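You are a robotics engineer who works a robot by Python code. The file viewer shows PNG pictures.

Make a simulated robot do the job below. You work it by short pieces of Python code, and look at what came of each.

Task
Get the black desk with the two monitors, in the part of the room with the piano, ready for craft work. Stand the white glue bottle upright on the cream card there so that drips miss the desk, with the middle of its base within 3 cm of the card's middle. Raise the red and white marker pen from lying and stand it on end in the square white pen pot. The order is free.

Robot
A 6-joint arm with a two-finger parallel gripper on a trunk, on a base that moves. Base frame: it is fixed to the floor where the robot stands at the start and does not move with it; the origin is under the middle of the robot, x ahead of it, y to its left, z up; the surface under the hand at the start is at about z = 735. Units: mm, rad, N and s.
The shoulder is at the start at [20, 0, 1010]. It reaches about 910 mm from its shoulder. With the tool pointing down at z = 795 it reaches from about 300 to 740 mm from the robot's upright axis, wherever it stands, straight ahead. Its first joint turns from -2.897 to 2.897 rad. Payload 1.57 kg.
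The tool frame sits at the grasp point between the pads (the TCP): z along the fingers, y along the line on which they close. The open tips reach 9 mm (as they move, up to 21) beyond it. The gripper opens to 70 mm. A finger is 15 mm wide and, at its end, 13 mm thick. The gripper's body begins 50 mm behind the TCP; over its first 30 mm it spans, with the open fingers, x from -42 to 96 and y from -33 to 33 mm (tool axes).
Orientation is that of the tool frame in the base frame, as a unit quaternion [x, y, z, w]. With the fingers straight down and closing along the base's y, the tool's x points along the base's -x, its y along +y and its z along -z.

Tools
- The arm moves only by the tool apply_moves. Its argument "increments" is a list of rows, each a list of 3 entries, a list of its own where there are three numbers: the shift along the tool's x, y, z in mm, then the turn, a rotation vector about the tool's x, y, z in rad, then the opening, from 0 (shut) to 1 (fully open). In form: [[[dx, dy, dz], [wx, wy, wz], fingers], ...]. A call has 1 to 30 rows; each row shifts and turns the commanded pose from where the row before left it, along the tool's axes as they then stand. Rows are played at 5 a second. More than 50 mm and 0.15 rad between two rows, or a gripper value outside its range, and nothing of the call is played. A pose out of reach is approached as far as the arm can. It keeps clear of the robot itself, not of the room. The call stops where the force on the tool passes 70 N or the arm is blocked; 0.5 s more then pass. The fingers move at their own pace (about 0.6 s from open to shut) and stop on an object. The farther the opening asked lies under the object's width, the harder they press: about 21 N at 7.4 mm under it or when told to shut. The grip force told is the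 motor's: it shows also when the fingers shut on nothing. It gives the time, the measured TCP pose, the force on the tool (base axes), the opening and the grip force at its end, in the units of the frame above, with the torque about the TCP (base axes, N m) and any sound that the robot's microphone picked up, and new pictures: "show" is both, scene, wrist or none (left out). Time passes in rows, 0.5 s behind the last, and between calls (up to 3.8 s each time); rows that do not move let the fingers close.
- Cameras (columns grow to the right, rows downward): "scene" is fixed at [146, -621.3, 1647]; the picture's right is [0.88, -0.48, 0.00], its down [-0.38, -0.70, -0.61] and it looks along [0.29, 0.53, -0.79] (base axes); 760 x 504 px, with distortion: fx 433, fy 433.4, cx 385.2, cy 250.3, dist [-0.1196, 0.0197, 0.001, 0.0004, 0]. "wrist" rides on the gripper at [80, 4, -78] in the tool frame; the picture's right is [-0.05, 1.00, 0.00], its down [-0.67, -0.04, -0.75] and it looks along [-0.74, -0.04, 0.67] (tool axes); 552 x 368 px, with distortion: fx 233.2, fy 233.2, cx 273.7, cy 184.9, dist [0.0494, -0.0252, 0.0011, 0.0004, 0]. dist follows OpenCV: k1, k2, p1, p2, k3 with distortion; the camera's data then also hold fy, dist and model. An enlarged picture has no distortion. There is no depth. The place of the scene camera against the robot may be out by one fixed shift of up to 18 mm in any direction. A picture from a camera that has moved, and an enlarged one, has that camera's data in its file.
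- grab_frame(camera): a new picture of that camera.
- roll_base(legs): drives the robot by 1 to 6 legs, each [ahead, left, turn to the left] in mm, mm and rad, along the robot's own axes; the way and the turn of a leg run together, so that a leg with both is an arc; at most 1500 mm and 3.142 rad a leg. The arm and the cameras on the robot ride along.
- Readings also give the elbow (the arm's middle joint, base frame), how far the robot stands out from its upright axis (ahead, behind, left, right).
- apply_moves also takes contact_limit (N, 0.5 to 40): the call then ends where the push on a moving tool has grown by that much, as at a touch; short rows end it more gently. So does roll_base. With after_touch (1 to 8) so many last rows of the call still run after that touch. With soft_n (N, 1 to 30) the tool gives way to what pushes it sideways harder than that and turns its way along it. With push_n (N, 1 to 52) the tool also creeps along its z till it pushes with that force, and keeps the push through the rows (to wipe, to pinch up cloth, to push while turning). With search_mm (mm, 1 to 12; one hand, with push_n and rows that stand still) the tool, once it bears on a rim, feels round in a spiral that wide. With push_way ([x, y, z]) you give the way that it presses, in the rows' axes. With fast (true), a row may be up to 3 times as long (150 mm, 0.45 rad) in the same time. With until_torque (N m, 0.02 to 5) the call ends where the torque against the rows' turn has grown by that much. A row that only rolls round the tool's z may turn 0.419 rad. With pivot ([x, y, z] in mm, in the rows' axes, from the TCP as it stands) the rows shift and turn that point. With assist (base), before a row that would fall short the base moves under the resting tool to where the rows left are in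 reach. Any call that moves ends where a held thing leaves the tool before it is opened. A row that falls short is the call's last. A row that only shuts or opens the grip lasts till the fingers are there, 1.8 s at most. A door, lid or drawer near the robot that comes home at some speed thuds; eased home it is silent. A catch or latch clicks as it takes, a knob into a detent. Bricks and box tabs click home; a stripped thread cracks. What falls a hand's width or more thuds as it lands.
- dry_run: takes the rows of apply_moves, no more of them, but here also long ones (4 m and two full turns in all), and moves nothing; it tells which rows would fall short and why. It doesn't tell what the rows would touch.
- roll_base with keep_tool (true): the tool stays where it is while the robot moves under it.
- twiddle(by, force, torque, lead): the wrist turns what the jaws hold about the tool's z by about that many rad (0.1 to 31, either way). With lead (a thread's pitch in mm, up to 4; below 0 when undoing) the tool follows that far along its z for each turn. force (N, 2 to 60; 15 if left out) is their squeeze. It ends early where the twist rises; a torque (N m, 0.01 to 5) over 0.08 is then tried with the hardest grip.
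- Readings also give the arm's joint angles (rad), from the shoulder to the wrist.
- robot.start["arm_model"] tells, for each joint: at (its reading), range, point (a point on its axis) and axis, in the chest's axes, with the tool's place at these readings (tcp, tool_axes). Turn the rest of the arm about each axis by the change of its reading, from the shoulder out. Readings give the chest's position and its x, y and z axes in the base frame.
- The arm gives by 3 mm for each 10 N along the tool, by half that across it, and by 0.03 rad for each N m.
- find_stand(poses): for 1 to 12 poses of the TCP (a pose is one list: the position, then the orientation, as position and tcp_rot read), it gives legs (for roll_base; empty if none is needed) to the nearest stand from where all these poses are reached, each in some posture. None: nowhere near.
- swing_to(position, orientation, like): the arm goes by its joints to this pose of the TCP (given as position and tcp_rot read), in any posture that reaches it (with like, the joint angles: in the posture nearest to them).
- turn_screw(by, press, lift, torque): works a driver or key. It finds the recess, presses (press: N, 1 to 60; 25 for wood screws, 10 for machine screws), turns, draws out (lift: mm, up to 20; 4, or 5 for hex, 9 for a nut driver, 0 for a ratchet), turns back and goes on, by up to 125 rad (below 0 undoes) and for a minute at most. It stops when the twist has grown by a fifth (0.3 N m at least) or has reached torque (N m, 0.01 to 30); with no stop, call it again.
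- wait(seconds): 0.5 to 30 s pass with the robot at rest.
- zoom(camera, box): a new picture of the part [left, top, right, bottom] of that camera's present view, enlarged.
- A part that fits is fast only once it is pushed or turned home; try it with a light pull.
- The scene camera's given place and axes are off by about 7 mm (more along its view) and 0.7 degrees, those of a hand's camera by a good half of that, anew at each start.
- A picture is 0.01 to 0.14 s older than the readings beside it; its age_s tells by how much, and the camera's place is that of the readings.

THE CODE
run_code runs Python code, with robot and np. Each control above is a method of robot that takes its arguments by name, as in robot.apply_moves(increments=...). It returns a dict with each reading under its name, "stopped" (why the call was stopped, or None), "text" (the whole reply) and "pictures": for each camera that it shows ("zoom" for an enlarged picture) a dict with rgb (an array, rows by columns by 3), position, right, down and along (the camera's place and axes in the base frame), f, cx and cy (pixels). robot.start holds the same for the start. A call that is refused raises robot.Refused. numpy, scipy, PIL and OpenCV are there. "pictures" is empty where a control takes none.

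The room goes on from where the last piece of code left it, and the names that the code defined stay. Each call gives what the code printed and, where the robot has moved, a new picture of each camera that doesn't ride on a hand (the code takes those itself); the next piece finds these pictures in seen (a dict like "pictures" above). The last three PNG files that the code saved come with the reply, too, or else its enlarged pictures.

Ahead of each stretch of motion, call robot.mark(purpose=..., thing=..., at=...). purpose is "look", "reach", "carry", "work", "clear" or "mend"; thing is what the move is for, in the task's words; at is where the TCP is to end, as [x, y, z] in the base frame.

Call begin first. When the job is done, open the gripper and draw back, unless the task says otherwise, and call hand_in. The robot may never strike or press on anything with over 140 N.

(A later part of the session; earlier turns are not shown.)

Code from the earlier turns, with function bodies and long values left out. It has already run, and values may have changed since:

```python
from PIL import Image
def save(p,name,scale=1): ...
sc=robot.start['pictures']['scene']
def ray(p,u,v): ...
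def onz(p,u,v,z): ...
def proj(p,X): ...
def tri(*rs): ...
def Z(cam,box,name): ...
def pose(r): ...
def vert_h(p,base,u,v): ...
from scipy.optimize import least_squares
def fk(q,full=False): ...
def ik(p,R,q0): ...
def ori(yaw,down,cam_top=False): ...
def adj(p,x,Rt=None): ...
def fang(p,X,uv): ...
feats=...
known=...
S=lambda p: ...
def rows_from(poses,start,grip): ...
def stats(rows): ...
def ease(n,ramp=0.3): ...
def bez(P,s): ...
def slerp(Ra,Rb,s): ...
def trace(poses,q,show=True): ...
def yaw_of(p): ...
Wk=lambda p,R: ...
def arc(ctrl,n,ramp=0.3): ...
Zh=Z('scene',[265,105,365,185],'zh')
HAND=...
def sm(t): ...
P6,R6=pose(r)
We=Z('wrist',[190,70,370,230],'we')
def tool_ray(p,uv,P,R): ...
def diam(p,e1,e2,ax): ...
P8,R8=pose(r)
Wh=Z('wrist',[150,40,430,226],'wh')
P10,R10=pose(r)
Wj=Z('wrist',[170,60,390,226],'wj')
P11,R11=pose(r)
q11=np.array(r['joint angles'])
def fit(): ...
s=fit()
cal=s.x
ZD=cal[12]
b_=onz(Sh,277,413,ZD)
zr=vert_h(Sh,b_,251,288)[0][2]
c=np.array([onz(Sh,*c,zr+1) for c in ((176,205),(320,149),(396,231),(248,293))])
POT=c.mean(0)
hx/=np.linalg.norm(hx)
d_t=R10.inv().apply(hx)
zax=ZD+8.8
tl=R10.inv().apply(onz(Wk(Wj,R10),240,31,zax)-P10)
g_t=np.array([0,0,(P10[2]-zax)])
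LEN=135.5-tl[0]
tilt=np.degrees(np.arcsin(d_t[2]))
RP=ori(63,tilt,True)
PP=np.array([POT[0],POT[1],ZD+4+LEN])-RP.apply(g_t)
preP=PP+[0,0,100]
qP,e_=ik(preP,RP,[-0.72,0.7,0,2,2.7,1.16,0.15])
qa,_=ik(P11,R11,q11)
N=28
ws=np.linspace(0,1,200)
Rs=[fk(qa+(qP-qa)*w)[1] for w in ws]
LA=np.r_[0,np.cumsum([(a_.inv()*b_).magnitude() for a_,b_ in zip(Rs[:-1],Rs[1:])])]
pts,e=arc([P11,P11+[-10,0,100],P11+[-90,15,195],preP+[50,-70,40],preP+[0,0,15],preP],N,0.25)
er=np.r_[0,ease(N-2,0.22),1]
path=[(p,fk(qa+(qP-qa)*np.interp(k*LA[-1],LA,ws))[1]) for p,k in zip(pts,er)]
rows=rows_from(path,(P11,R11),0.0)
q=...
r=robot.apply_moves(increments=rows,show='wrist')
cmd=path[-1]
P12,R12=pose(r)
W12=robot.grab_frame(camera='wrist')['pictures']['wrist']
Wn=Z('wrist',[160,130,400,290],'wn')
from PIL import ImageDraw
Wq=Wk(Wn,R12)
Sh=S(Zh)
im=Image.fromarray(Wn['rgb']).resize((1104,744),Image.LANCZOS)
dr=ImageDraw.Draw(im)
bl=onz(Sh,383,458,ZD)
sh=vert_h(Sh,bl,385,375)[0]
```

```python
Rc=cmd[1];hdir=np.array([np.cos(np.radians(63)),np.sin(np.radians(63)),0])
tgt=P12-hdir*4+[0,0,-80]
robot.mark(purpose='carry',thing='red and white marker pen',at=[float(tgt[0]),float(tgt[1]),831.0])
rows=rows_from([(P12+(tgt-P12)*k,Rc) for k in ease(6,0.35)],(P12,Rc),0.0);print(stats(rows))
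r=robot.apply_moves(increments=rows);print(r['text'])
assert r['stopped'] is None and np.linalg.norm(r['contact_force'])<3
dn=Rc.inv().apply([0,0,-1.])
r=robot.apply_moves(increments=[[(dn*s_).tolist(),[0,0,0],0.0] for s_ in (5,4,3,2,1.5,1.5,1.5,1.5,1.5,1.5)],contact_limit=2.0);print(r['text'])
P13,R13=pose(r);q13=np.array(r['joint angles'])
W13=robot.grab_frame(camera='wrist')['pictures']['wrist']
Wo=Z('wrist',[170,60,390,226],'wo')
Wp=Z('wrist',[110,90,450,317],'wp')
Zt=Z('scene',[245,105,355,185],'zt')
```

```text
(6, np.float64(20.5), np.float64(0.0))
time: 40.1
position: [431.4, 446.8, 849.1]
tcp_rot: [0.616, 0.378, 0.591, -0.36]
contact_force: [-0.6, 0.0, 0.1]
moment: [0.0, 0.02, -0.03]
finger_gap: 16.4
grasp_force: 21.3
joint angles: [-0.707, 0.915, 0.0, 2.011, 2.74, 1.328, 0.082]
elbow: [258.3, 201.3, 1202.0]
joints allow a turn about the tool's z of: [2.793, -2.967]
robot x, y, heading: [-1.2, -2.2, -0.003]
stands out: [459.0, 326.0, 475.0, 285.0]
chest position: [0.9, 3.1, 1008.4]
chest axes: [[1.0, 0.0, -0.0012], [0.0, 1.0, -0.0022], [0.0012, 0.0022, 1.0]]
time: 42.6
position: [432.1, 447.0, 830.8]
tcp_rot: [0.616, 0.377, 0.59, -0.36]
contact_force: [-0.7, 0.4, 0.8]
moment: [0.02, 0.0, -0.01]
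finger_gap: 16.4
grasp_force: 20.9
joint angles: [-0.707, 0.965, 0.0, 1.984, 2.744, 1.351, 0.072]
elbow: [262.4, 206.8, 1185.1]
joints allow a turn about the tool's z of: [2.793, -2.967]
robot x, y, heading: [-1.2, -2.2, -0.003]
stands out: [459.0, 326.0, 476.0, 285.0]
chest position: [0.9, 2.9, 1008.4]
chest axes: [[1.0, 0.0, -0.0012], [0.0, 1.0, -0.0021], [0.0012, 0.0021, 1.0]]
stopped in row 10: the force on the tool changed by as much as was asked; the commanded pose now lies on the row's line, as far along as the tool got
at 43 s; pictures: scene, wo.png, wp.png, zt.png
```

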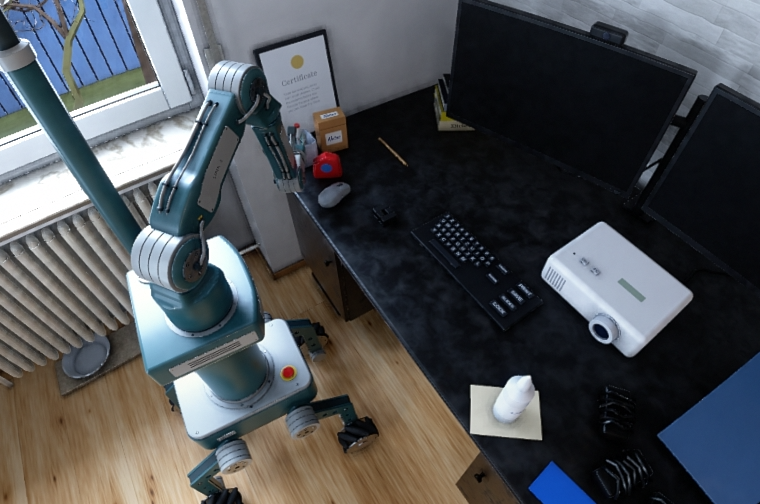

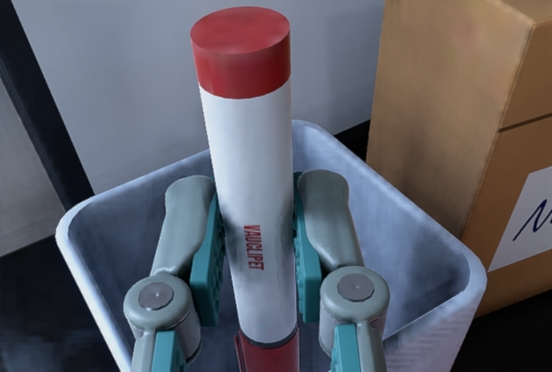

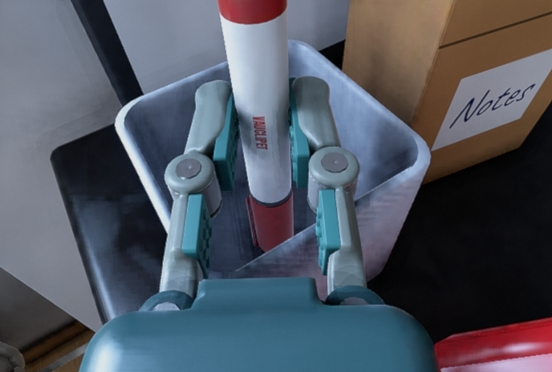

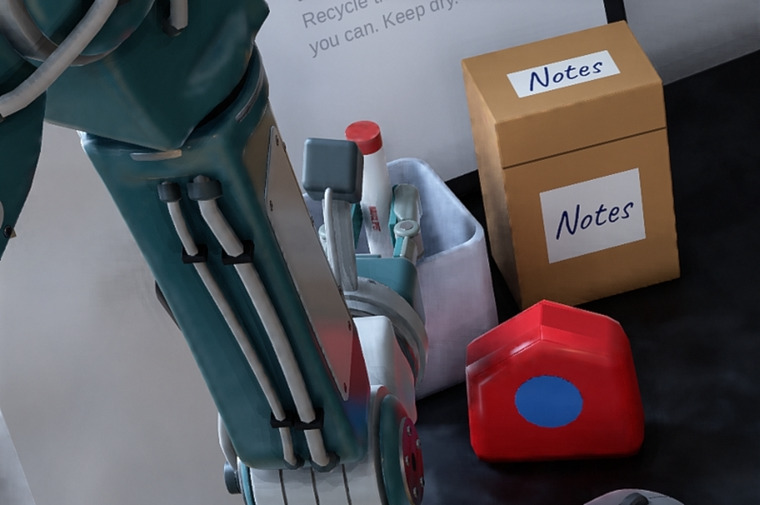

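```python
end=P13-hdir*95+[0,0,85]
pts,e=arc([P13,P13-hdir*45+[0,0,14],end],8,0.35)
rows=[[[0,0,0],[0,0,0],0.33],[[0,0,0],[0,0,0],0.6]]+rows_from([(p,Rc) for p in pts],(P13,Rc),[0.65,0.7,0.8,0.9,1,1,1,1]);print(stats(rows))
d=robot.dry_run(increments=rows);print(d['text']);assert 'every row' in d['text']
robot.mark(purpose='clear',thing='red and white marker pen',at=end.tolist())
r=robot.apply_moves(increments=rows);print(r['text'])
P14,R14=pose(r)
W14=robot.grab_frame(camera='wrist')['pictures']['wrist'];save(W14,'w14.png',2)
Wr=Z('wrist',[160,60,400,260],'wr')
Zu=Z('scene',[245,95,365,185],'zu')
```

```text
(10, np.float64(24.8), np.float64(0.0))
every row is in reach
time: 45.7
position: [389.0, 364.6, 915.7]
tcp_rot: [0.618, 0.377, 0.588, -0.359]
contact_force: [0.4, -0.7, -0.1]
moment: [-0.01, 0.01, 0.02]
finger_gap: 70.2
grasp_force: 0.0
joint angles: [-0.602, 0.651, 0.0, 2.346, 2.641, 1.395, 0.07]
elbow: [225.2, 140.9, 1276.0]
joints allow a turn about the tool's z of: [2.793, -2.967]
robot x, y, heading: [-1.2, -2.2, -0.003]
stands out: [434.0, 326.0, 393.0, 285.0]
chest position: [0.7, 2.6, 1008.4]
chest axes: [[1.0, 0.0, -0.001], [0.0, 1.0, -0.0017], [0.001, 0.0017, 1.0]]
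at 46 s; pictures: scene, w14.png, wr.png, zu.png
```

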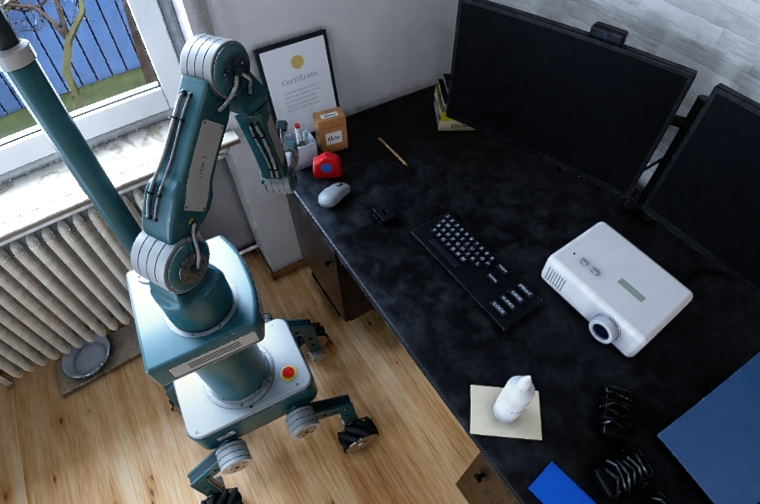

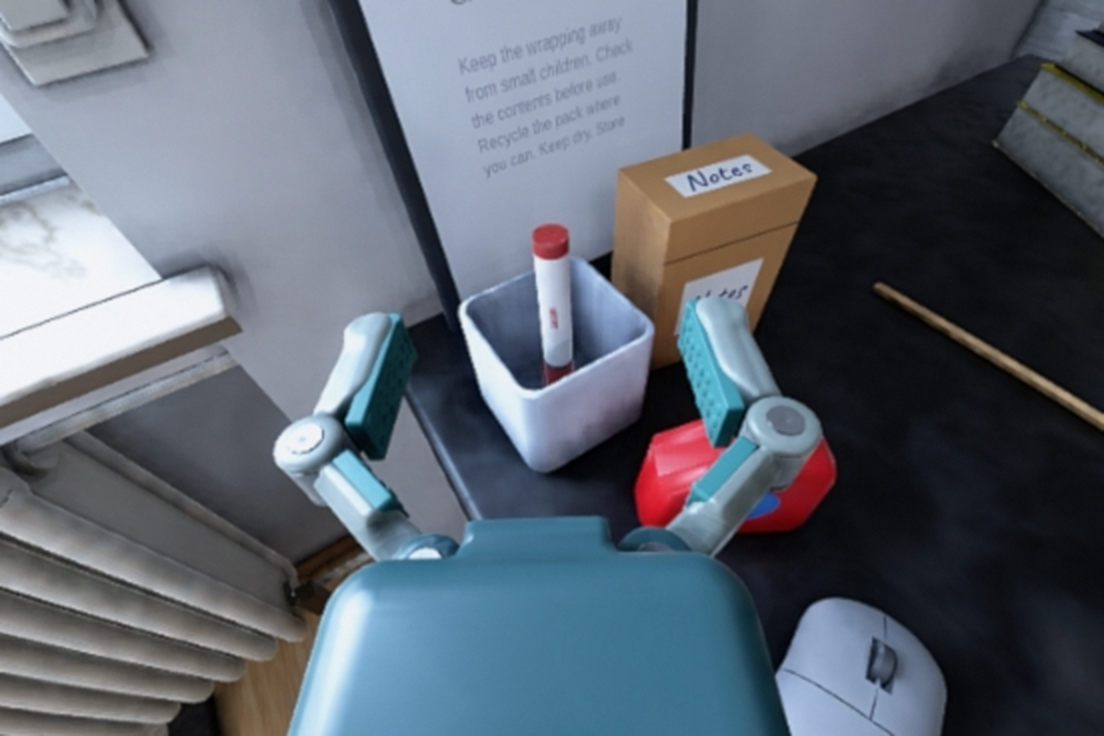

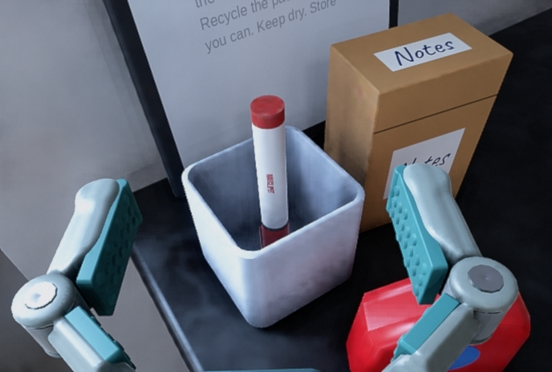

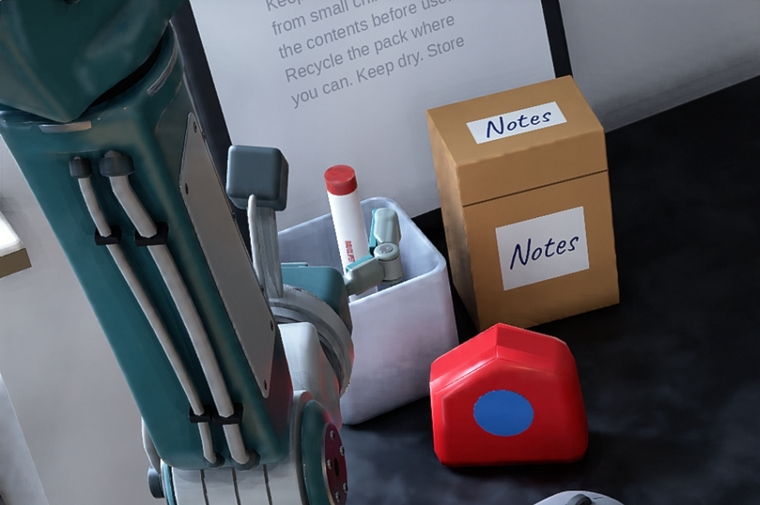

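```python
print('marker top',tri(ray(S(Zu),340,174),ray(Wk(Wr,R14),267,105)))
Zv=Z('scene',[450,350,570,450],'zv')
Sv=S(Zv)
cc=np.mean([onz(Sv,*uv,ZD+0.5) for uv in ((182,167),(510,203),(535,447),(183,405))],0);bb=onz(Sv,353,298,ZD+0.5)
print('card',cc,'base',bb,'off',np.linalg.norm(cc-bb),'tip',vert_h(Sv,bb,460,134))
now=robot.grab_frame(camera='scene')['pictures']['scene']
df=np.abs(now['rgb'].astype(int)-sc['rgb'].astype(int)).max(2)
Image.fromarray(np.clip(df*3,0,255).astype(np.uint8)).save('diff.png')
```

```text
marker top (array([434.332, 449.68 , 878.819]), [2.1, 2.1])
card [ 504.827 -497.005  735.297] base [ 506.337 -496.338  735.297] off 1.650747537807304 tip (array([ 505.959, -495.291,  921.322]), [1.1, 1.1])
at 46 s; pictures: zv.png, diff.png
```

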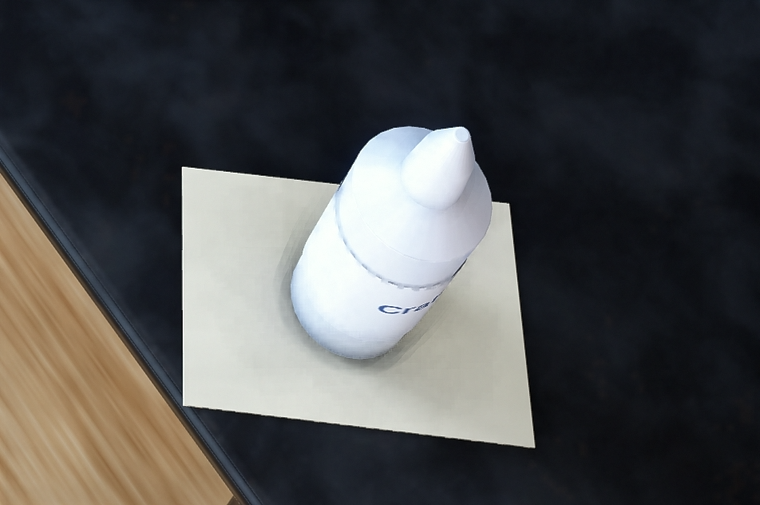

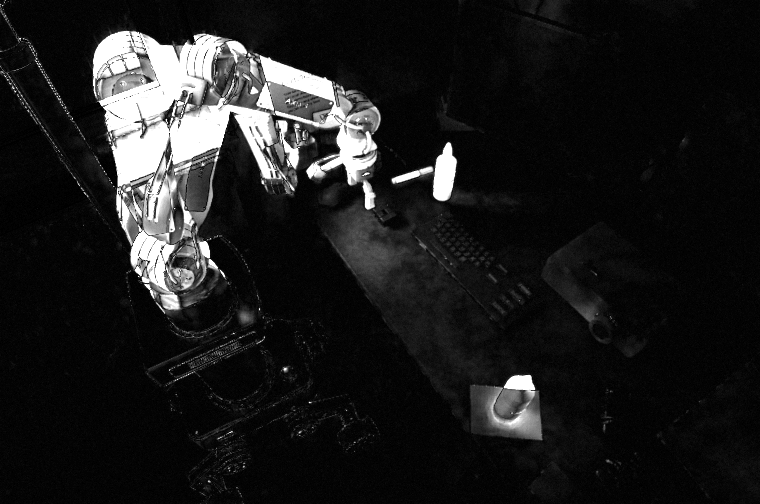

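```python
Zw=Z('scene',[245,95,365,185],'zw')
print('held',onz(S(Zt),362,131,874),'now',onz(S(Zu),340,174,874),'wrist',onz(Wk(Wr,R14),267,105,874))
print('change',np.abs(Zw['rgb'][160:300,315:380].astype(int)-Zu['rgb'][160:300,315:380].astype(int)).mean())
```

```text
held [434.332 454.203 874.   ] now [434.978 452.842 874.   ] wrist [438.876 459.275 874.   ]
change 0.7957142857142857
at 46 s; pictures: zw.png
```

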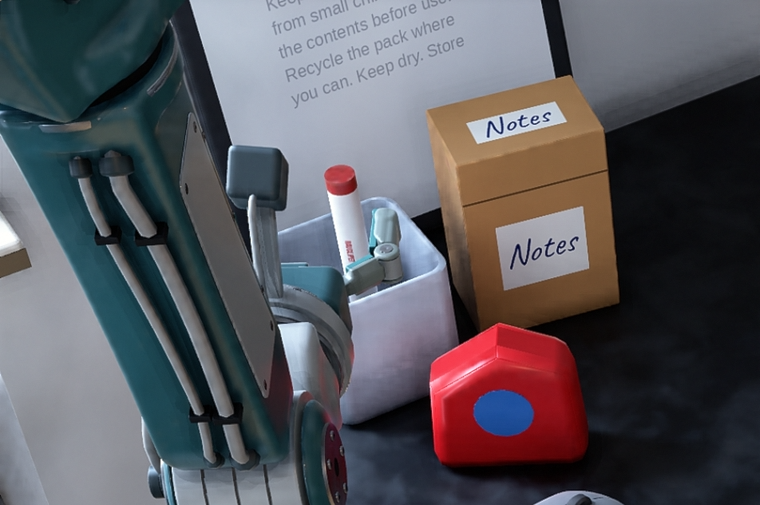

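Request:
hand_in()

```text
Handed in.
```

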